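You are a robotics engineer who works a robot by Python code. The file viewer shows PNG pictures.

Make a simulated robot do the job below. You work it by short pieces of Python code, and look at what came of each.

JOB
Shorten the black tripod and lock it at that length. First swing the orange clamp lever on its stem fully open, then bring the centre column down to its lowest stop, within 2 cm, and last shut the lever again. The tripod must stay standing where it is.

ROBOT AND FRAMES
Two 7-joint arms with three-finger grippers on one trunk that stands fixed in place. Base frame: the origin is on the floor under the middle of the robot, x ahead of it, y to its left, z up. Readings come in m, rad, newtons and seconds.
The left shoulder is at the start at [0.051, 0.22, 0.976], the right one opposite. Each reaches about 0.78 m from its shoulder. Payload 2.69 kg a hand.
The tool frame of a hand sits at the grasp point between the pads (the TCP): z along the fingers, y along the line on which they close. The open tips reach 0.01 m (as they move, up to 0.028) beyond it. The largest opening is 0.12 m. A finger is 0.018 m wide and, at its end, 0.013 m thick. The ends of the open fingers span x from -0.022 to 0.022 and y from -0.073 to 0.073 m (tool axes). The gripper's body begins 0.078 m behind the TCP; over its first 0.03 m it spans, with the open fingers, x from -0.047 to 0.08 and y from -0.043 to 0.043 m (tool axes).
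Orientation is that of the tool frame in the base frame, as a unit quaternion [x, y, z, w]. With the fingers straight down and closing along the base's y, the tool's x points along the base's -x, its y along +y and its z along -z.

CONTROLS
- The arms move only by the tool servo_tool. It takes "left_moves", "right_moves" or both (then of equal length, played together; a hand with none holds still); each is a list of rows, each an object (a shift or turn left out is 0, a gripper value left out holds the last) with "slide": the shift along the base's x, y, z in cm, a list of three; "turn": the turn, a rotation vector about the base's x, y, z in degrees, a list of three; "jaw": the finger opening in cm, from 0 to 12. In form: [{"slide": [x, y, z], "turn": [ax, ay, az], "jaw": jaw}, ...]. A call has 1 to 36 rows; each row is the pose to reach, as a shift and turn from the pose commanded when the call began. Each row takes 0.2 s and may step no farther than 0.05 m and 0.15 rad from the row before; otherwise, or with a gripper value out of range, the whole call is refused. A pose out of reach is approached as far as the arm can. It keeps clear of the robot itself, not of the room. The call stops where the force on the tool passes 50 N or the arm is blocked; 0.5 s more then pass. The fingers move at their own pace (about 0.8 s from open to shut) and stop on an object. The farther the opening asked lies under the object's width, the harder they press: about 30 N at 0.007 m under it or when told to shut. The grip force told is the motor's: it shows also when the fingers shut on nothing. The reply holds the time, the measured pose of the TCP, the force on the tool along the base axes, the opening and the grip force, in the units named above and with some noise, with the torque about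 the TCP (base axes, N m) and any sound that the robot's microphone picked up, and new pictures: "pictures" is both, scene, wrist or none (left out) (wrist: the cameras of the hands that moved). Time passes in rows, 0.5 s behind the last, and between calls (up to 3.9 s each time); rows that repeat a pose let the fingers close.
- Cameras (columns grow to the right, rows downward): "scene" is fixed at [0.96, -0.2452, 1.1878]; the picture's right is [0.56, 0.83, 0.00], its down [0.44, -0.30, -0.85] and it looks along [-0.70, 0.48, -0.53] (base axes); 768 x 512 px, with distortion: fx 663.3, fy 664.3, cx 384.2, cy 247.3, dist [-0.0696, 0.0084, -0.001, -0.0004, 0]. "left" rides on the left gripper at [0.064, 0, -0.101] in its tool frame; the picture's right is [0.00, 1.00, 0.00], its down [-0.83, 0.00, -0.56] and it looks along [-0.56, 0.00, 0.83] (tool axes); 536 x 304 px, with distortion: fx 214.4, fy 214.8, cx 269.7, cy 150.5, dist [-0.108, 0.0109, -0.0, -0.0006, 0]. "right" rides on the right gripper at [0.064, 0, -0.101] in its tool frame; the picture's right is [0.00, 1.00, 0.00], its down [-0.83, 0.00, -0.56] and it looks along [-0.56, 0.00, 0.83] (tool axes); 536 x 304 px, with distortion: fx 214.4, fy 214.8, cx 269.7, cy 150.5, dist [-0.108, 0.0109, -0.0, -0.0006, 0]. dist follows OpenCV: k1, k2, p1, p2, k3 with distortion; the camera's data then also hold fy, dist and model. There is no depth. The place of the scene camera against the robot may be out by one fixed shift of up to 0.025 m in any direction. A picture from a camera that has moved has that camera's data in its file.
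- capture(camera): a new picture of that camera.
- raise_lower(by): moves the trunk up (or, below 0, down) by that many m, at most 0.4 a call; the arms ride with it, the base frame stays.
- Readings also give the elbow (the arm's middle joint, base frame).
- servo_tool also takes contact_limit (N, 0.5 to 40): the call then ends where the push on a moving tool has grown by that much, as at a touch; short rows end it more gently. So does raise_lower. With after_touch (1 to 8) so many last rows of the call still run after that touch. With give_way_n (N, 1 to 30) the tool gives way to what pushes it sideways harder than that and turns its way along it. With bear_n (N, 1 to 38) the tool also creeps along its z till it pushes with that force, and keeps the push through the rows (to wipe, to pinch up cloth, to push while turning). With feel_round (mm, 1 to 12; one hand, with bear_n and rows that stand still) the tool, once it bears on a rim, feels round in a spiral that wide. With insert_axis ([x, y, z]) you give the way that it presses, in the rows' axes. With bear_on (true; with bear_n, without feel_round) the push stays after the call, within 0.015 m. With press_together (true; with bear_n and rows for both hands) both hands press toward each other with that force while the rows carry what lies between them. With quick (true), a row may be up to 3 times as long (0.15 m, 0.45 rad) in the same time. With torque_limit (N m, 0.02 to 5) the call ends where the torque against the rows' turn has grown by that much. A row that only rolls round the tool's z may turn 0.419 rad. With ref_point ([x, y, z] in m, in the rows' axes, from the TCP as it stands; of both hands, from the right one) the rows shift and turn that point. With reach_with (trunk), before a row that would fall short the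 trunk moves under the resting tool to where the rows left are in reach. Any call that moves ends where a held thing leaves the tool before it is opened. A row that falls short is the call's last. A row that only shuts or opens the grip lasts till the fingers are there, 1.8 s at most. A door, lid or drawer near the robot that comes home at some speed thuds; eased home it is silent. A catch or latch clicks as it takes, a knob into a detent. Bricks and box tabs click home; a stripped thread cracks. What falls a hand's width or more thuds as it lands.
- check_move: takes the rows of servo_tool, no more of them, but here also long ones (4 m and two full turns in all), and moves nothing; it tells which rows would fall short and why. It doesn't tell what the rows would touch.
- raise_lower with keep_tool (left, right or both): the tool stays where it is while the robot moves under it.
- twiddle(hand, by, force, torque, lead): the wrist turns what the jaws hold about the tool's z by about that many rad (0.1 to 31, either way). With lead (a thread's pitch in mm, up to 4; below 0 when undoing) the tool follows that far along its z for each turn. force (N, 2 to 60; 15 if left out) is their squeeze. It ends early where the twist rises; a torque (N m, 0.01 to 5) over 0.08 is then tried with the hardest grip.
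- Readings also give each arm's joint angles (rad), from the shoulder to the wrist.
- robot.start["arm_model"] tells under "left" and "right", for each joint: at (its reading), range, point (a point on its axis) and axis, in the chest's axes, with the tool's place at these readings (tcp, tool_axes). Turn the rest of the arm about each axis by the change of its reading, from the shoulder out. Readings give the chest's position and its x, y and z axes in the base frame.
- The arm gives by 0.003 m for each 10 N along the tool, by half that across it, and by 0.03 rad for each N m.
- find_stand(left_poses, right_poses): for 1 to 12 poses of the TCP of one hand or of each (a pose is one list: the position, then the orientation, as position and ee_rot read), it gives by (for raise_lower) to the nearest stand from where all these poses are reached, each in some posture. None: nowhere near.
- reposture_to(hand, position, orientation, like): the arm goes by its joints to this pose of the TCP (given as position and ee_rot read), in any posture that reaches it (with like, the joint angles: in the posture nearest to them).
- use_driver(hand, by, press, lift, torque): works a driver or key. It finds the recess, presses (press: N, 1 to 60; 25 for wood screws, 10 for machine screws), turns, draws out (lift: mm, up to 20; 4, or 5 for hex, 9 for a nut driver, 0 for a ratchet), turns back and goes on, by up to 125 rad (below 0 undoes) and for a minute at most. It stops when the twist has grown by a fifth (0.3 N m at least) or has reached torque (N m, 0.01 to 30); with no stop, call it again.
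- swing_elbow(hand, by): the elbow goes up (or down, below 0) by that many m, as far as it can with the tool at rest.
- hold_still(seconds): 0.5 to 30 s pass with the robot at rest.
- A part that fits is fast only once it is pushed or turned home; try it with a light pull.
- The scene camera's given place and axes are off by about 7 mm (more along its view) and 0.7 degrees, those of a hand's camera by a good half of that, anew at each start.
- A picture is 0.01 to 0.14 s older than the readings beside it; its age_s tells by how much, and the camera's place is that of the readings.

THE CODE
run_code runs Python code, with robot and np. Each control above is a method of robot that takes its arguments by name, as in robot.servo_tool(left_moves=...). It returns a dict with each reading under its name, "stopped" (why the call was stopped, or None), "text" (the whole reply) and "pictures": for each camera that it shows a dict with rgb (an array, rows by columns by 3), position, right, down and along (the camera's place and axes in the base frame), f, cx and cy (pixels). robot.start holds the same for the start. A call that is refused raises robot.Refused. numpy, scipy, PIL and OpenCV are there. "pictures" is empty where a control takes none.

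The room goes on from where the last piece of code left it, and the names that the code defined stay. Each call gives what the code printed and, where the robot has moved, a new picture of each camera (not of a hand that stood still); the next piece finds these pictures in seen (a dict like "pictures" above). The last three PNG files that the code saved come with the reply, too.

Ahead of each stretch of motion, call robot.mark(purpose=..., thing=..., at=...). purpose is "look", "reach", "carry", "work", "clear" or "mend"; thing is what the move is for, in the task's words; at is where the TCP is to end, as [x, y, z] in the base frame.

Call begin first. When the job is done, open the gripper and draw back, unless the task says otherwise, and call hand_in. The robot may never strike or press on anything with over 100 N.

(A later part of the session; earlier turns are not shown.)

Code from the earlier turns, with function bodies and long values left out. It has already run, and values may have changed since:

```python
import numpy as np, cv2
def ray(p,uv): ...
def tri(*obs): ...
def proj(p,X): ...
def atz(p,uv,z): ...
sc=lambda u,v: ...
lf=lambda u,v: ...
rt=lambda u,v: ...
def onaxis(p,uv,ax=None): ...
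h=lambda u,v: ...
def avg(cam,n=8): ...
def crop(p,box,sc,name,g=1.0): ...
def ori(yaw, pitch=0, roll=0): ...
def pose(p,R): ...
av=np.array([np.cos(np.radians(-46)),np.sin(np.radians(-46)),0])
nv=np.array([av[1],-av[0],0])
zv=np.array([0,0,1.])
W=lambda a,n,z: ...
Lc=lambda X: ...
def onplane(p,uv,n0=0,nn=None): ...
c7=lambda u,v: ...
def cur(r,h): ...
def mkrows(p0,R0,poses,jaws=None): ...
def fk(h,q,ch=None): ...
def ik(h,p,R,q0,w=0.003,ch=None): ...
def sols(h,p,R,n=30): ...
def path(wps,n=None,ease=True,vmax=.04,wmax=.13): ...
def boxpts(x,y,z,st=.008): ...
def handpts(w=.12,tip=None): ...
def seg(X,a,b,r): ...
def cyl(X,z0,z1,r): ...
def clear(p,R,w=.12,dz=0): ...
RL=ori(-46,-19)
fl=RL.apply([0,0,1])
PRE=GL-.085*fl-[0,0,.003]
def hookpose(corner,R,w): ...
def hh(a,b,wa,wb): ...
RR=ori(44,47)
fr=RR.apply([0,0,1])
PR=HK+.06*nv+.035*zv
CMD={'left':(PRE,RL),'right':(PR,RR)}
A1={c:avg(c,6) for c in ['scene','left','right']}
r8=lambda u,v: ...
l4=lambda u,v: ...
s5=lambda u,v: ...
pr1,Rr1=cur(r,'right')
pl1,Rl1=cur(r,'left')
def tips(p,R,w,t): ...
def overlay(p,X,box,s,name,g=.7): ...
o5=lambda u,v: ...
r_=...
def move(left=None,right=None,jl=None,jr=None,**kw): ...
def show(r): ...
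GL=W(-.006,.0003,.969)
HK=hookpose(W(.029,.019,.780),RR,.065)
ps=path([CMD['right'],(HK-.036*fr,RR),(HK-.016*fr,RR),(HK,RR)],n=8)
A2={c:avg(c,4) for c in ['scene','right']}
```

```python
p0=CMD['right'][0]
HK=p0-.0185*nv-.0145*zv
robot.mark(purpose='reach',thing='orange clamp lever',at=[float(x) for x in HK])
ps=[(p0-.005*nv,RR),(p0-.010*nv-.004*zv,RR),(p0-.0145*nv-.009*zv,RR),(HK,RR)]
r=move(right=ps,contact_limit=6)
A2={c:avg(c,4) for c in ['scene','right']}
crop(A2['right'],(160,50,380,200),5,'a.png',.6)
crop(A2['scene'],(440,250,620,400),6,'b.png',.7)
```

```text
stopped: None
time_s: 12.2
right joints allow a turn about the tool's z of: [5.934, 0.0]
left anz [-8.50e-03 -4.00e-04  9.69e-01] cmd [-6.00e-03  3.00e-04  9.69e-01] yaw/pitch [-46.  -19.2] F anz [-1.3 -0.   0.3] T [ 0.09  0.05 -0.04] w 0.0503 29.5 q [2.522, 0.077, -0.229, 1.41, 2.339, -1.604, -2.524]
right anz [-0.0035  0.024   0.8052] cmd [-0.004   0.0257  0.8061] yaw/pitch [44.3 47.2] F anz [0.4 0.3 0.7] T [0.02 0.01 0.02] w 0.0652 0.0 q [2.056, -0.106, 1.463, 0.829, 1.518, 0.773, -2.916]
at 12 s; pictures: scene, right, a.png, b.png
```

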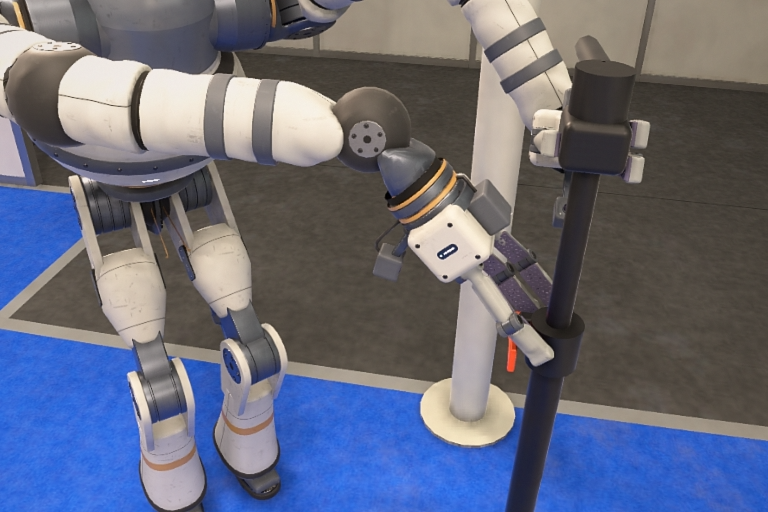

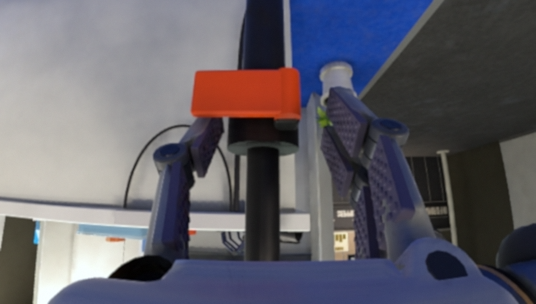

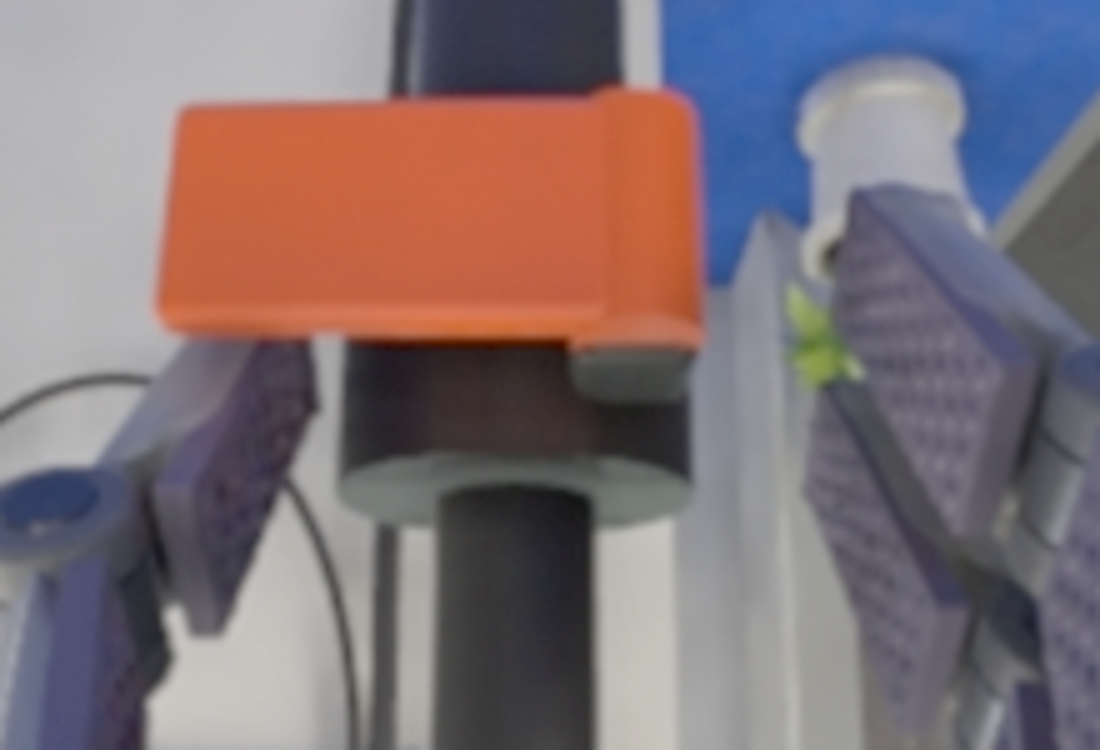

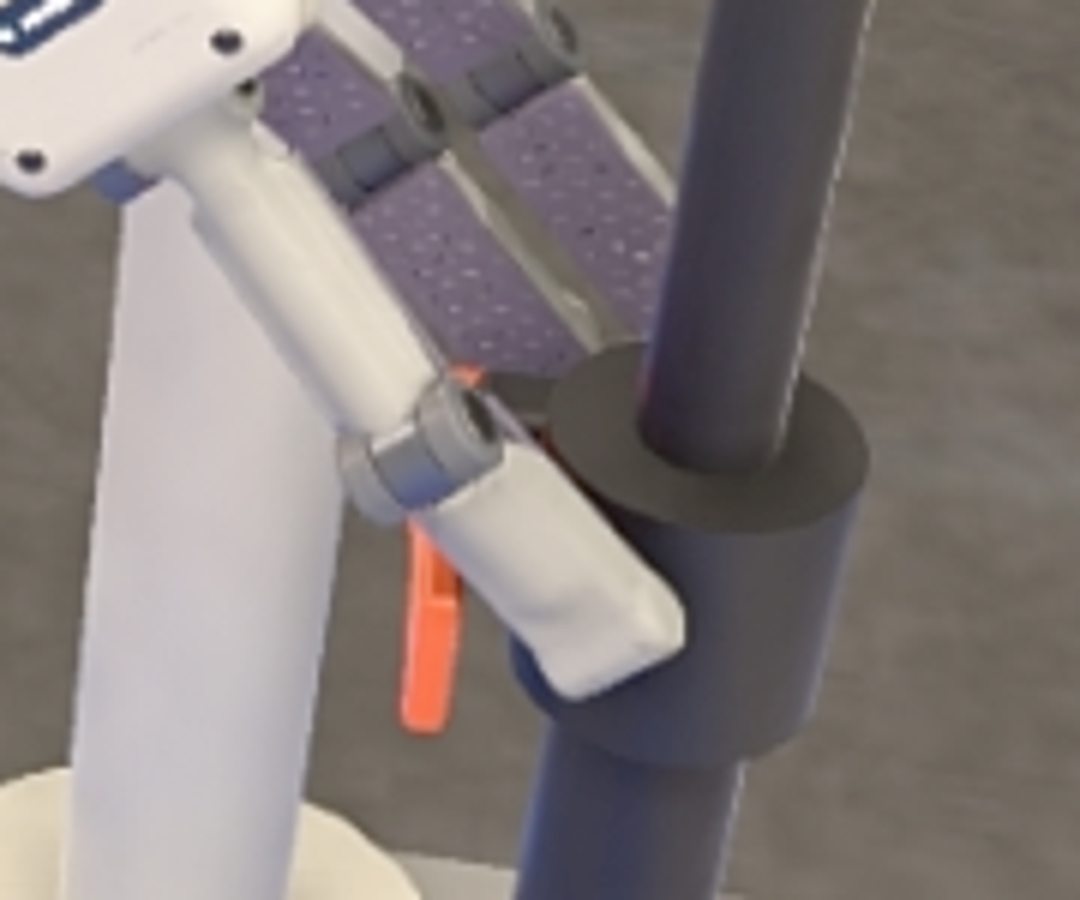

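```python
HG=np.array([-.0135,.036]);ZT=.7935
def arcpose(th,rho=.041,w=.065,back=.021,yaw=None):
    t=np.radians(th);c=HG+rho*np.array([np.cos(t),np.sin(t)])+.003*np.array([np.sin(t),-np.cos(t)])
    R=ori(44-.15*th if yaw is None else yaw,47)
    return W(c[0],c[1],ZT)-R.apply([.009,-w/2,.026-back]),R
ths=[0,6,13,21,29,37,45,53,61,68,74]
ps=[arcpose(t,.0415-.003*min(t,60)/60) for t in ths]
print([Lc(p) for p,R in ps])
robot.mark(purpose='work',thing='orange clamp lever',at=[float(x) for x in ps[-1][0]])
r=move(right=ps,contact_limit=20)
def look():
    global A2
    A2={c:avg(c,4) for c in ['scene','right']}
    crop(A2['right'],(160,20,380,200),5,'a.png',.6)
    crop(A2['scene'],(400,240,620,410),5,'b.png',.7)
look()
```

```text
[array([-0.0045,  0.0298,  0.8033]), array([-0.0047,  0.0336,  0.8033]), array([-0.0054,  0.038 ,  0.8033]), array([-0.0069,  0.0427,  0.8033]), array([-0.0092,  0.0472,  0.8033]), array([-0.0121,  0.0512,  0.8033]), array([-0.0155,  0.0547,  0.8033]), array([-0.0195,  0.0576,  0.8033]), array([-0.0238,  0.0599,  0.8033]), array([-0.0277,  0.0617,  0.8033]), array([-0.0313,  0.0628,  0.8033])]
stopped: None
time_s: 14.8
right joints allow a turn about the tool's z of: [5.934, -0.873]
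left anz [-9.800e-03 -9.000e-04  9.689e-01] cmd [-6.00e-03  3.00e-04  9.69e-01] yaw/pitch [-46.2 -19.1] F anz [-2.5 -0.3  0.6] T [ 0.2   0.02 -0.25] w 0.0503 29.8 q [2.52, 0.077, -0.23, 1.412, 2.337, -1.606, -2.524]
right anz [-0.0298  0.0624  0.8038] cmd [-0.0313  0.0628  0.8033] yaw/pitch [32.9 46.8] F anz [ 1.5 -0.1  1.1] T [0.   0.08 0.03] w 0.0658 1.1 q [2.166, -0.023, 1.319, 1.243, 1.19, 0.834, -2.204]
at 15 s; pictures: scene, right, a.png, b.png
```

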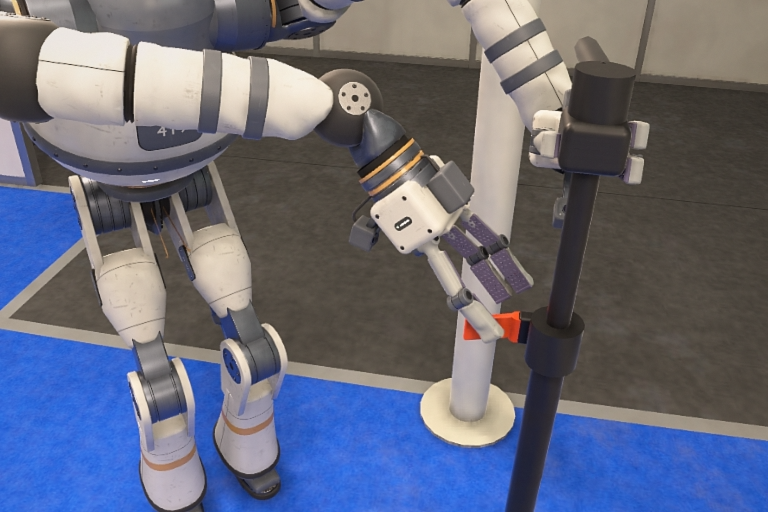

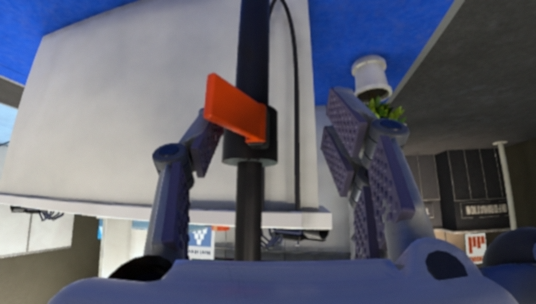

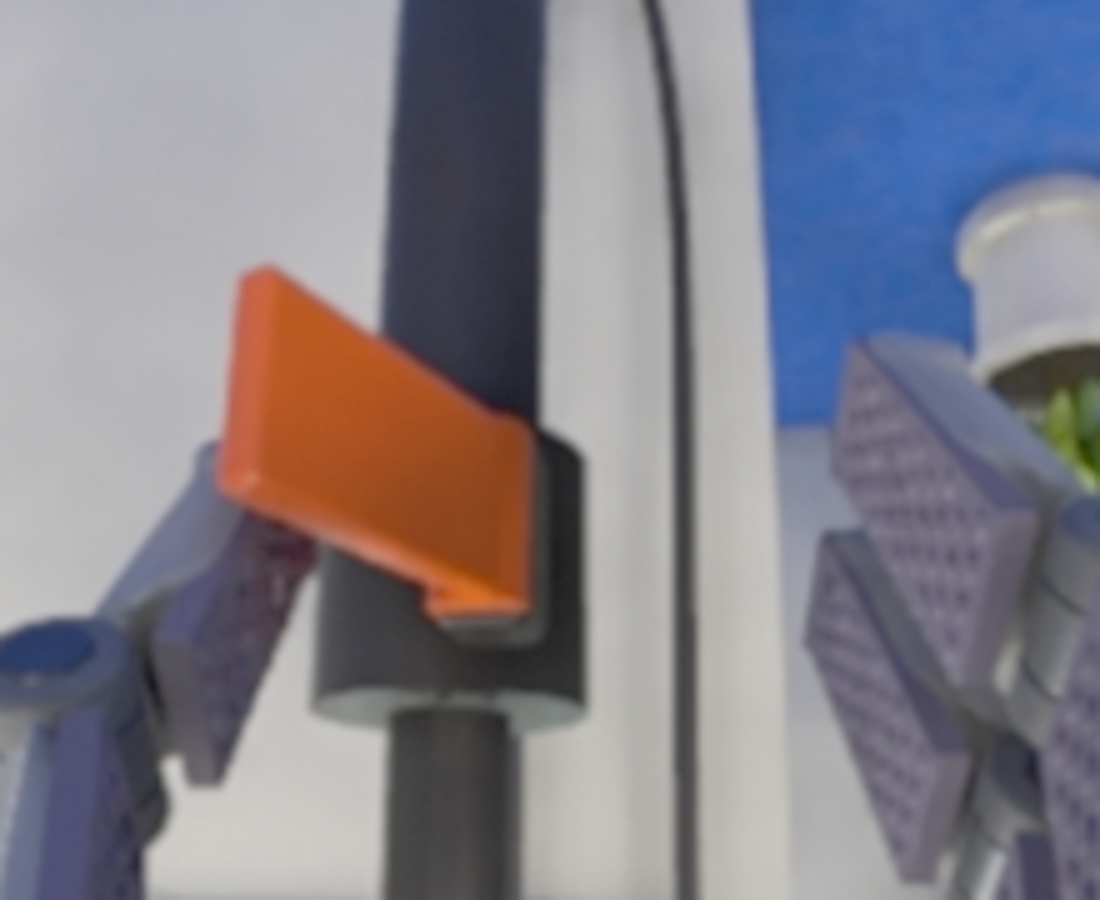

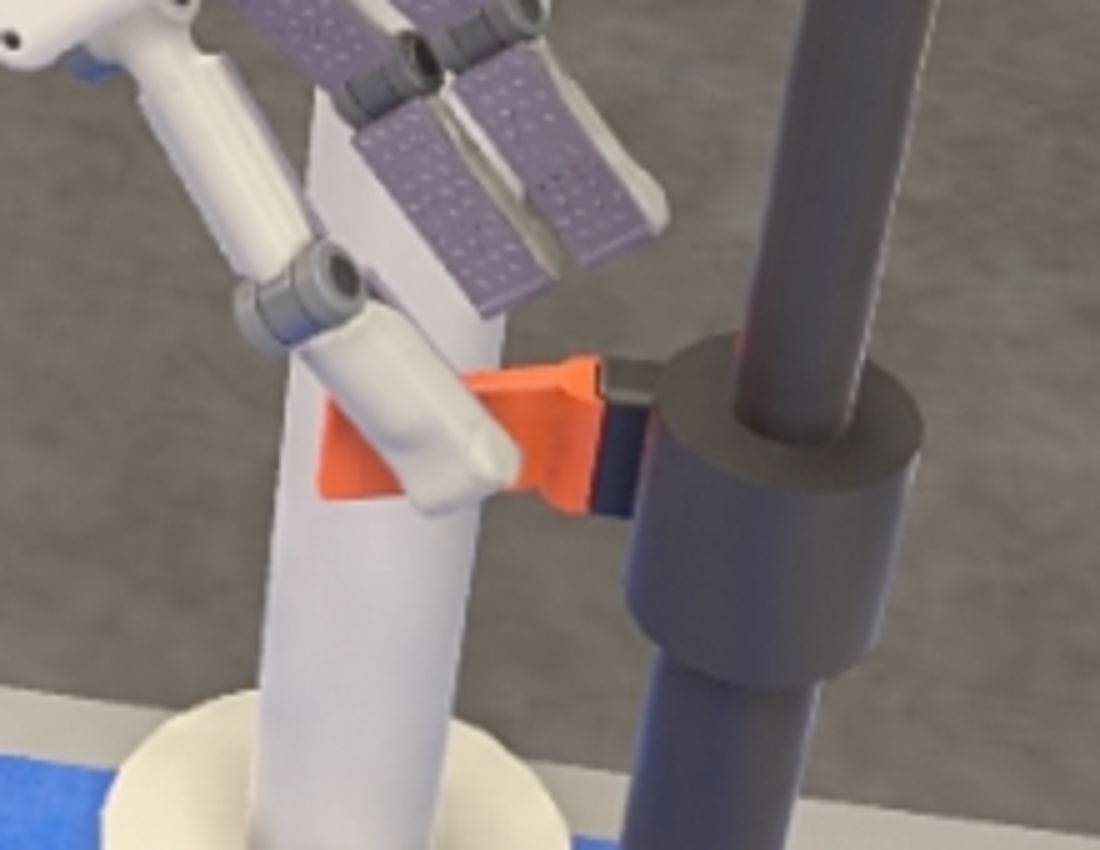

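```python
rr5=lambda u,v:(160+u/5-.5,20+v/5-.5); ss5=lambda u,v:(400+u/5-.5,240+v/5-.5)
x,e=tri((A2['scene'],ss5(320,495)),(A2['right'],rr5(255,268)));x=Lc(x);print(x,e,np.degrees(np.arctan2(x[1]-.0368,x[0]+.0145)))
ths=[78,82,86,90,94,98,102,106,110]
ps=[arcpose(t,.0385,yaw=33-(t-74)*.33) for t in ths]
robot.mark(purpose='work',thing='orange clamp lever',at=[float(x) for x in ps[4][0]])
r=move(right=ps,contact_limit=5)
look()
```

```text
[-0.0033  0.0841  0.769 ] [0.002, 0.002] 76.67848716501155
stopped: stopped in row 7 (right hand): the force on the tool changed by as much as was asked; the commanded pose now lies on the row's line, as far along as the tool got
time_s: 16.7
right joints allow a turn about the tool's z of: [5.76, -1.047]
stopped in row 7 (right hand): the force on the tool changed by as much as was asked; the commanded pose now lies on the row's line, as far along as the tool got
left anz [-1.040e-02 -7.000e-04  9.685e-01] cmd [-6.00e-03  3.00e-04  9.69e-01] yaw/pitch [-46.2 -19.1] F anz [-0.   1.2 -0.3] T [-0.08 -0.06  0.1 ] w 0.0503 29.9 q [2.519, 0.079, -0.232, 1.407, 2.332, -1.609, -2.52]
right anz [-0.0423  0.063   0.8031] cmd [-0.0423  0.063   0.8031] yaw/pitch [25.6 46.9] F anz [ 0.4 -0.6  0.3] T [0. 0. 0.] w 0.0651 0.5 q [2.185, -0.089, 1.302, 1.237, 1.133, 0.923, -2.018]
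at 17 s; pictures: scene, right, a.png, b.png
```

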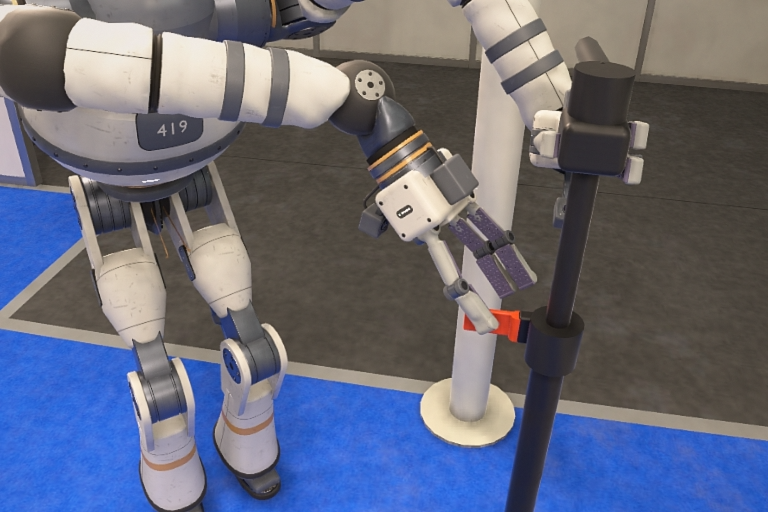

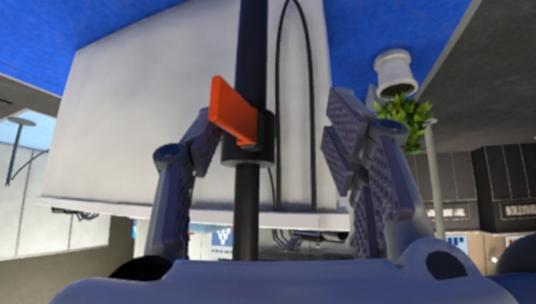

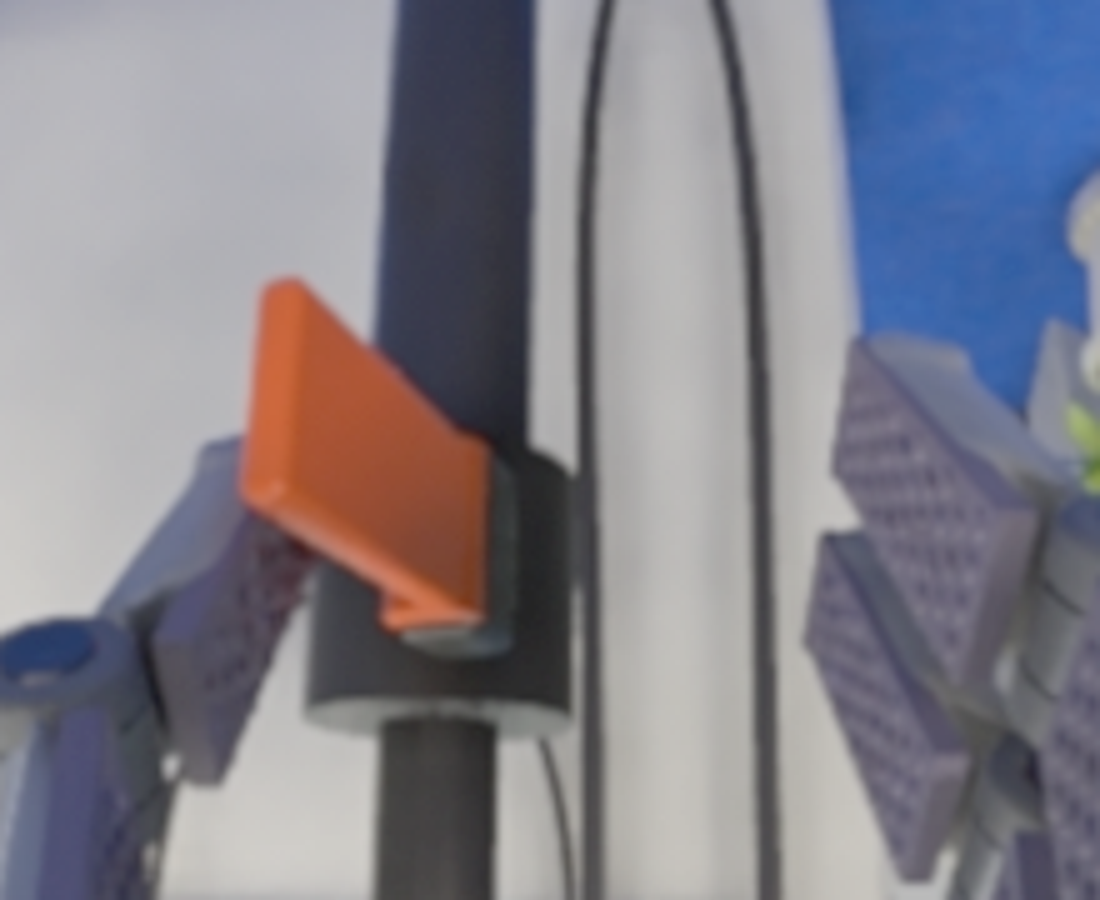

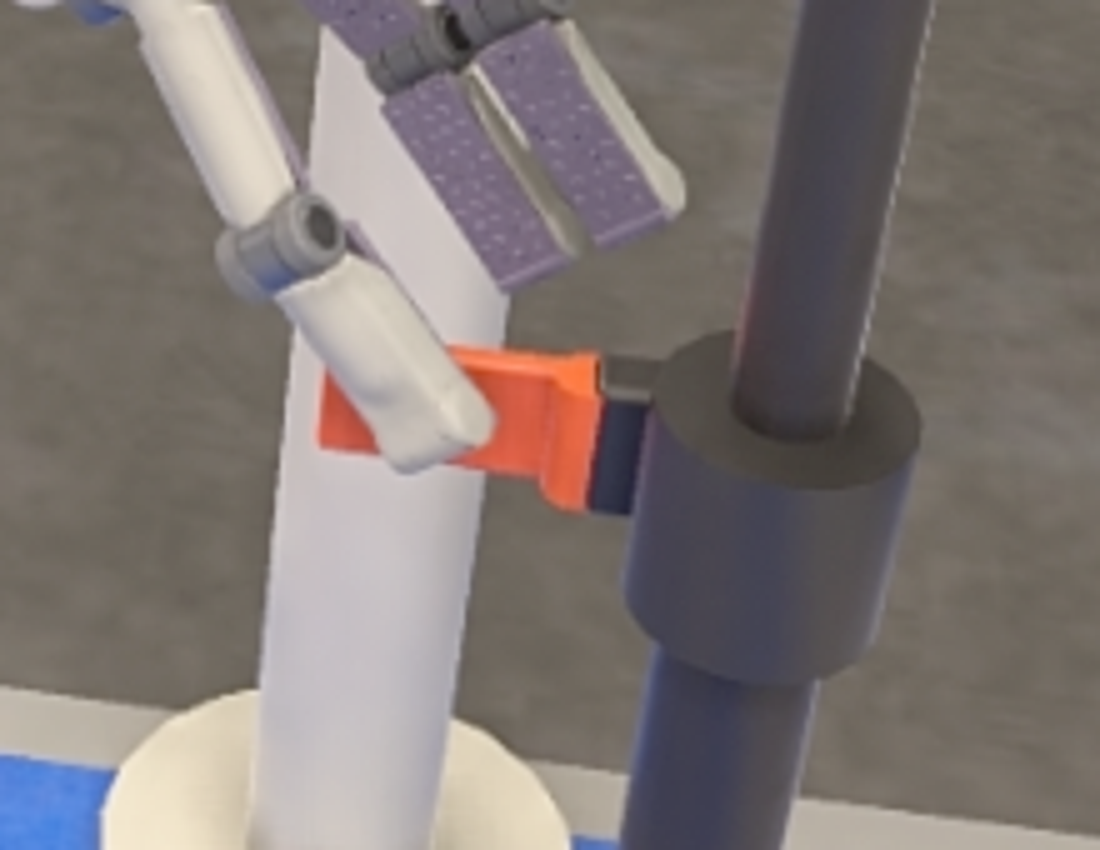

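```python
x,e=tri((A2['scene'],ss5(319,446)),(A2['right'],rr5(283,280)));x=Lc(x);print(x,e,np.degrees(np.arctan2(x[1]-.0368,x[0]+.0155)))
HG=np.array([-.0148,.036])
def pushpose(th,rho=.039,gap=0,w=.065,yaw=32,pitch=40,z=.786):
    t=np.radians(th);c=HG+rho*np.array([np.cos(t),np.sin(t)])-(.003+gap)*np.array([np.sin(t),-np.cos(t)])
    R=ori(yaw,pitch)
    return W(c[0],c[1],z)-R.apply([-.022,w/2+.002,.026]),R
RD=pushpose(90,gap=.006);print(Lc(RD[0]))
ps=path([CMD['right'],RD],n=6)
print([Lc(p+R.apply([.009,-.0325,.026])) for p,R in ps])
c=robot.check_move(right_moves=mkrows(*CMD['right'],ps+[pushpose(t) for t in range(90,-11,-10)]));print(c['text'])
assert 'every row' in c['text']
robot.mark(purpose='reach',thing='outer side of the orange clamp lever',at=[float(x) for x in RD[0]])
r=move(right=ps)
ds=np.r_[.004,np.arange(.012,.157,.008)]
down=[(GL-zv*d,RL) for d in ds]
c=robot.check_move(left_moves=mkrows(*CMD['left'],down));print(c['text'])
```

```text
[-0.0182  0.0857  0.7697] [0.0015, 0.0015] 93.16036162604568
[0.0029 0.1155 0.7859]
[array([-0.0037,  0.0666,  0.7767]), array([0.0046, 0.075 , 0.7737]), array([0.015 , 0.0854, 0.7701]), array([0.0253, 0.0959, 0.7665]), array([0.0335, 0.1042, 0.7637]), array([0.0376, 0.1084, 0.7623])]
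every row is in reach
stopped: None
time_s: 18.4
right joints allow a turn about the tool's z of: [5.934, -3.142]
left anz [-1.050e-02 -6.000e-04  9.678e-01] cmd [-6.00e-03  3.00e-04  9.69e-01] yaw/pitch [-46.2 -19.1] F anz [-2.   1.6  0.6] T [-0.14 -0.12  0.57] w 0.0503 29.8 q [2.52, 0.079, -0.232, 1.41, 2.334, -1.607, -2.522]
right anz [0.003  0.113  0.7864] cmd [0.0029 0.1155 0.7859] yaw/pitch [31.7 40.3] F anz [-0.6 -0.6  0.9] T [ 0.04  0.03 -0.01] w 0.0651 0.0 q [2.171, 0.213, 1.227, 1.604, 0.826, 0.78, -1.841]
every row is in reach
at 18 s; pictures: scene, right
```

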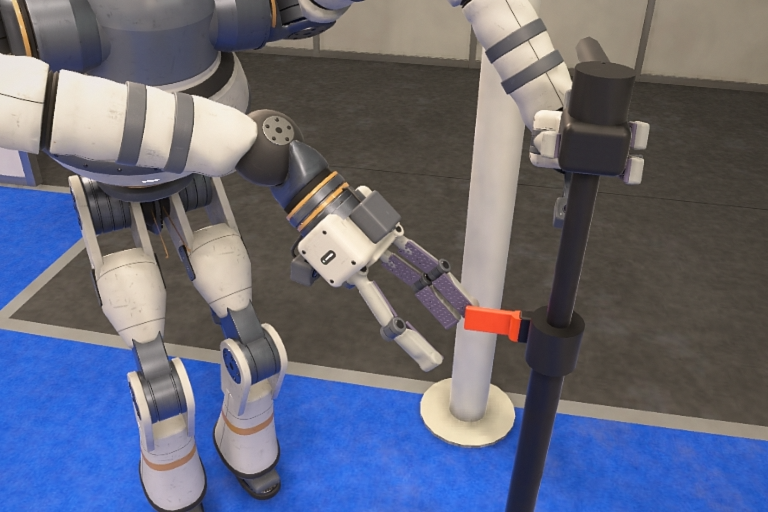

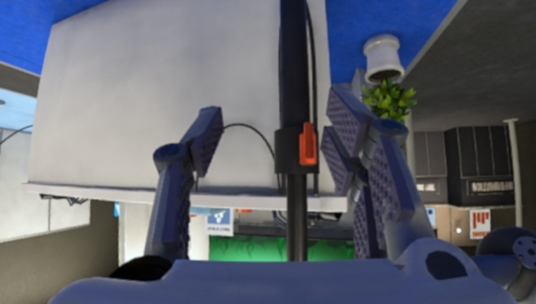

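```python
robot.mark(purpose='work',thing='centre column',at=[float(x) for x in down[-1][0]])
r=move(left=down,contact_limit=15)
look()
```

```text
stopped: None
time_s: 25.1
left joints allow a turn about the tool's z of: [0.524, -5.76]
left anz [-0.0101 -0.0019  0.82  ] cmd [-6.00e-03  3.00e-04  8.13e-01] yaw/pitch [-46.  -19.7] F anz [-3.6 -1.9 11.7] T [-0.12  0.01 -0.02] w 0.0503 30.3 q [2.059, 0.126, -0.155, 1.054, 2.365, -1.662, -2.623]
right anz [6.000e-04 1.142e-01 7.867e-01] cmd [0.0029 0.1155 0.7859] yaw/pitch [31.5 40.2] F anz [-0.4 -0.3 -0.3] T [-0.03  0.    0.03] w 0.0651 0.0 q [2.171, 0.211, 1.225, 1.602, 0.827, 0.78, -1.841]
at 25 s; pictures: scene, left, a.png, b.png
```

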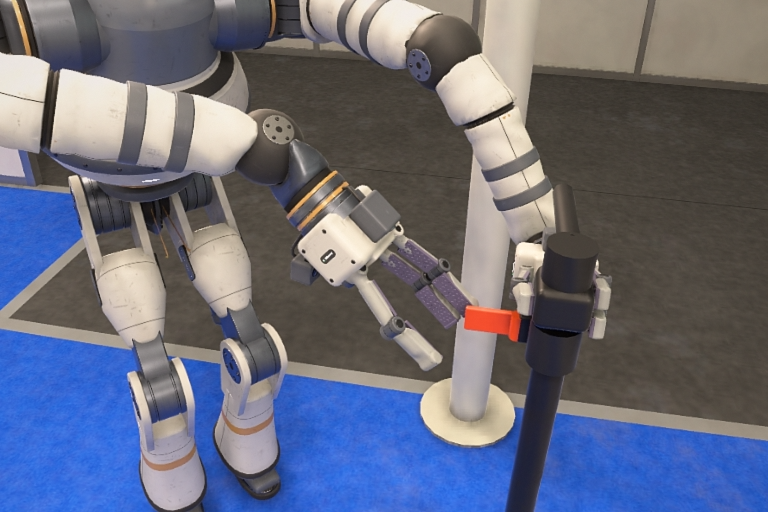

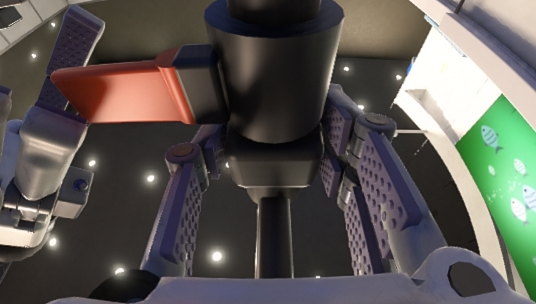

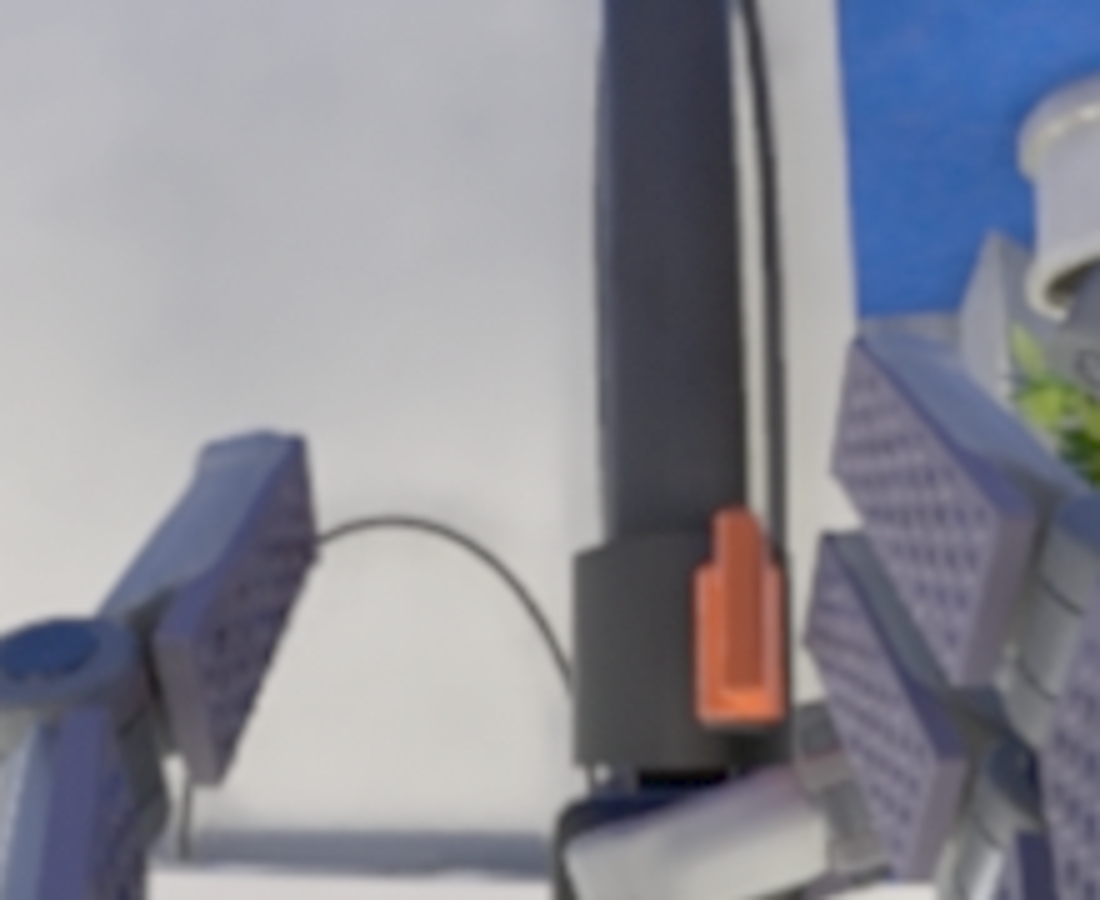

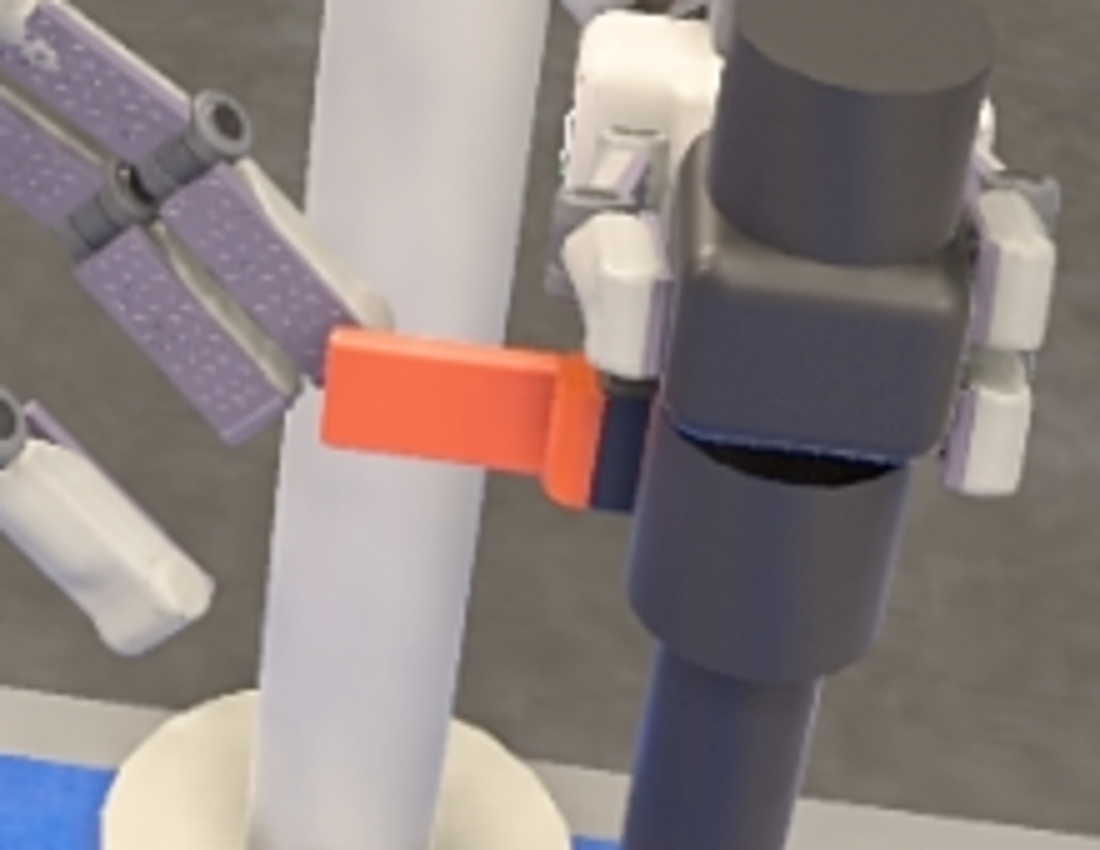

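```python
ths=[90,82,73,64,55,46,37,29,21,14,8,3,0,-2]
ps=[pushpose(t,rho=.040) for t in ths]
robot.mark(purpose='work',thing='orange clamp lever',at=[float(x) for x in ps[-1][0]])
r=move(right=ps,contact_limit=20)
look();A2['left']=avg('left',4);crop(A2['left'],(60,0,360,200),4,'c.png',.6)
```

```text
stopped: None
time_s: 28.7
right joints allow a turn about the tool's z of: [5.934, -3.84]
left anz [-0.0098 -0.002   0.8198] cmd [-6.00e-03  3.00e-04  8.13e-01] yaw/pitch [-46.1 -20. ] F anz [-3.1 -2.   9.5] T [-0.08  0.23  0.11] w 0.0503 30.1 q [2.054, 0.126, -0.152, 1.049, 2.368, -1.662, -2.627]
right anz [0.0525 0.0801 0.7879] cmd [0.0519 0.0781 0.7859] yaw/pitch [32.1 40.1] F anz [-1.2  5.5  2.5] T [ 0.1  -0.11  0.23] w 0.0654 0.5 q [2.155, 0.164, 1.197, 1.314, 1.042, 0.609, -2.112]
at 29 s; pictures: scene, right, a.png, b.png, c.png
```

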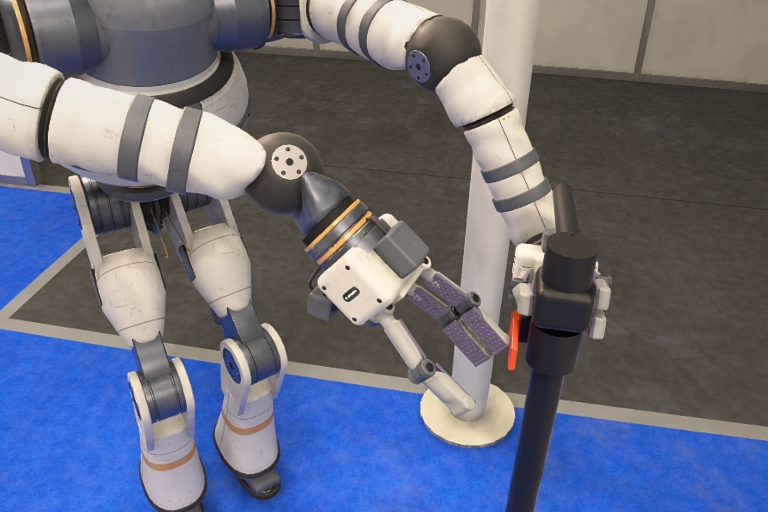

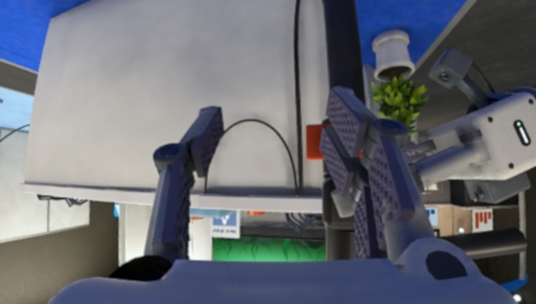

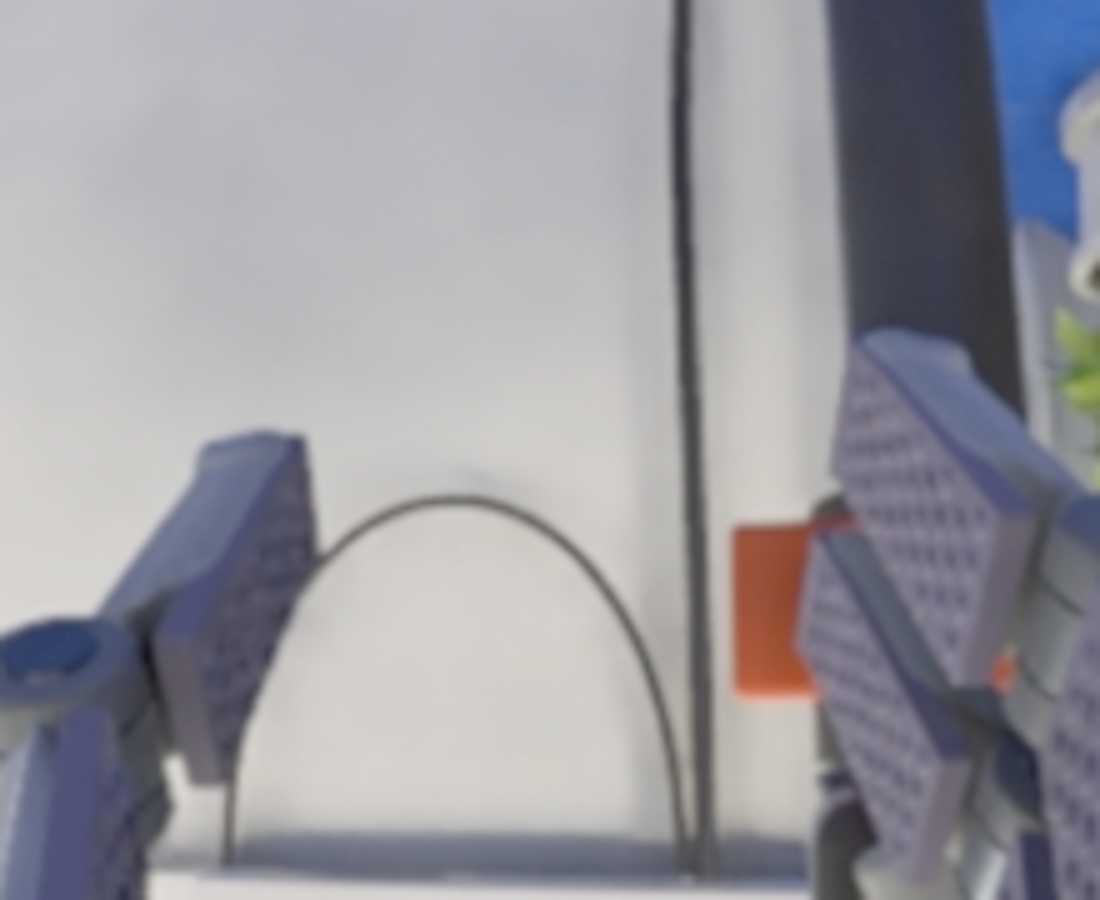

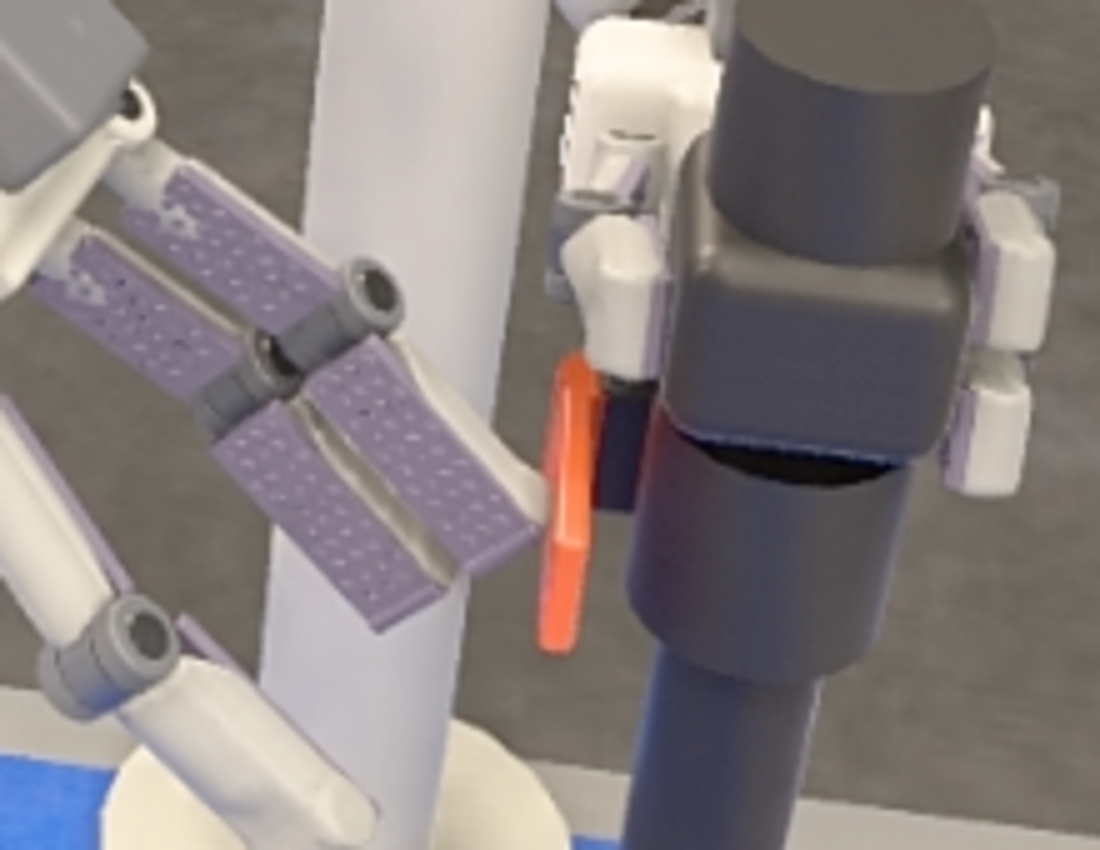

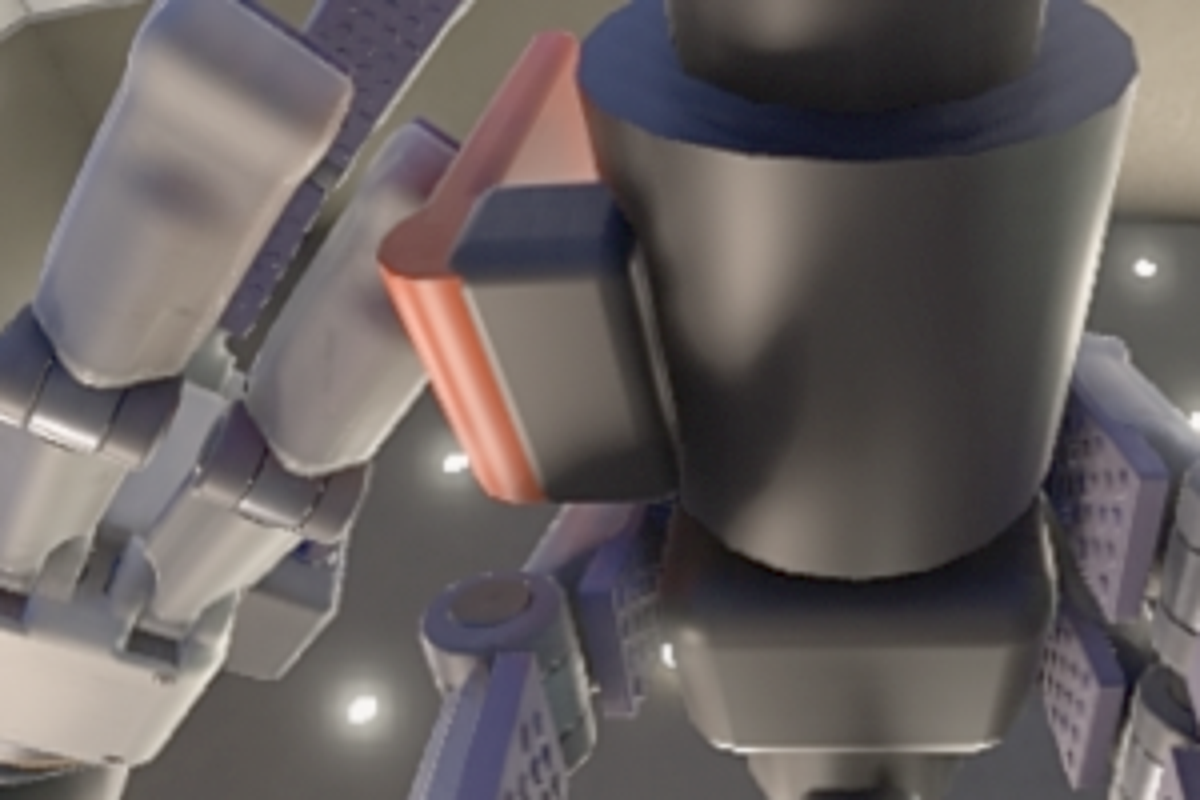

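```python
pR,RRn=CMD['right'];ER=(pR+.11*nv+.015*zv,RRn)
U=(W(-.008,0,.819),RL);EL=(W(-.175,0,.76),ori(-42,-5))
back=path([U,(U[0]-.08*fl,RL),EL],n=9)
print([{k:float(v) for k,v in clear(*x,.09,-.149).items()} for x in back[::2]])
pr_=path([CMD['right'],ER],n=6)
c=robot.check_move(left_moves=mkrows(*CMD['left'],[U]*6+back),right_moves=mkrows(*CMD['right'],pr_+[ER]*9));print(c['text'])
assert 'every row' in c['text']
robot.mark(purpose='clear',thing='orange clamp lever',at=[float(x) for x in ER[0]])
r=move(left=path([CMD['left'],U],n=6),right=pr_)
look()
```

```text
[{'handle': 0.022, 'head': 0.017, 'col': 0.033, 'collar': 0.021}, {'handle': 0.033, 'head': 0.031, 'col': 0.043, 'collar': 0.03}, {'handle': 0.047, 'head': 0.068, 'col': 0.078, 'collar': 0.066}, {'handle': 0.074, 'head': 0.11, 'col': 0.12, 'collar': 0.107}, {'handle': 0.082, 'head': 0.136, 'col': 0.145, 'collar': 0.133}]
every row is in reach
stopped: None
time_s: 30.5
left joints allow a turn about the tool's z of: [0.524, -5.76]
right joints allow a turn about the tool's z of: [5.76, -3.665]
left anz [-0.0099 -0.0018  0.82  ] cmd [-0.008 -0.     0.819] yaw/pitch [-46.1 -19.5] F anz [ 2.7 -1.3  0. ] T [-0.02  0.3   0.07] w 0.0503 30.5 q [2.056, 0.127, -0.154, 1.059, 2.363, -1.662, -2.63]
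right anz [0.0523 0.1862 0.8019] cmd [0.0519 0.1881 0.8009] yaw/pitch [31.6 40. ] F anz [-0.2 -1.1 -0.5] T [-0.01 -0.02  0.  ] w 0.0652 0.0 q [2.227, 0.511, 1.204, 1.876, 0.796, 0.768, -1.874]
at 31 s; pictures: scene, right, a.png, b.png
```

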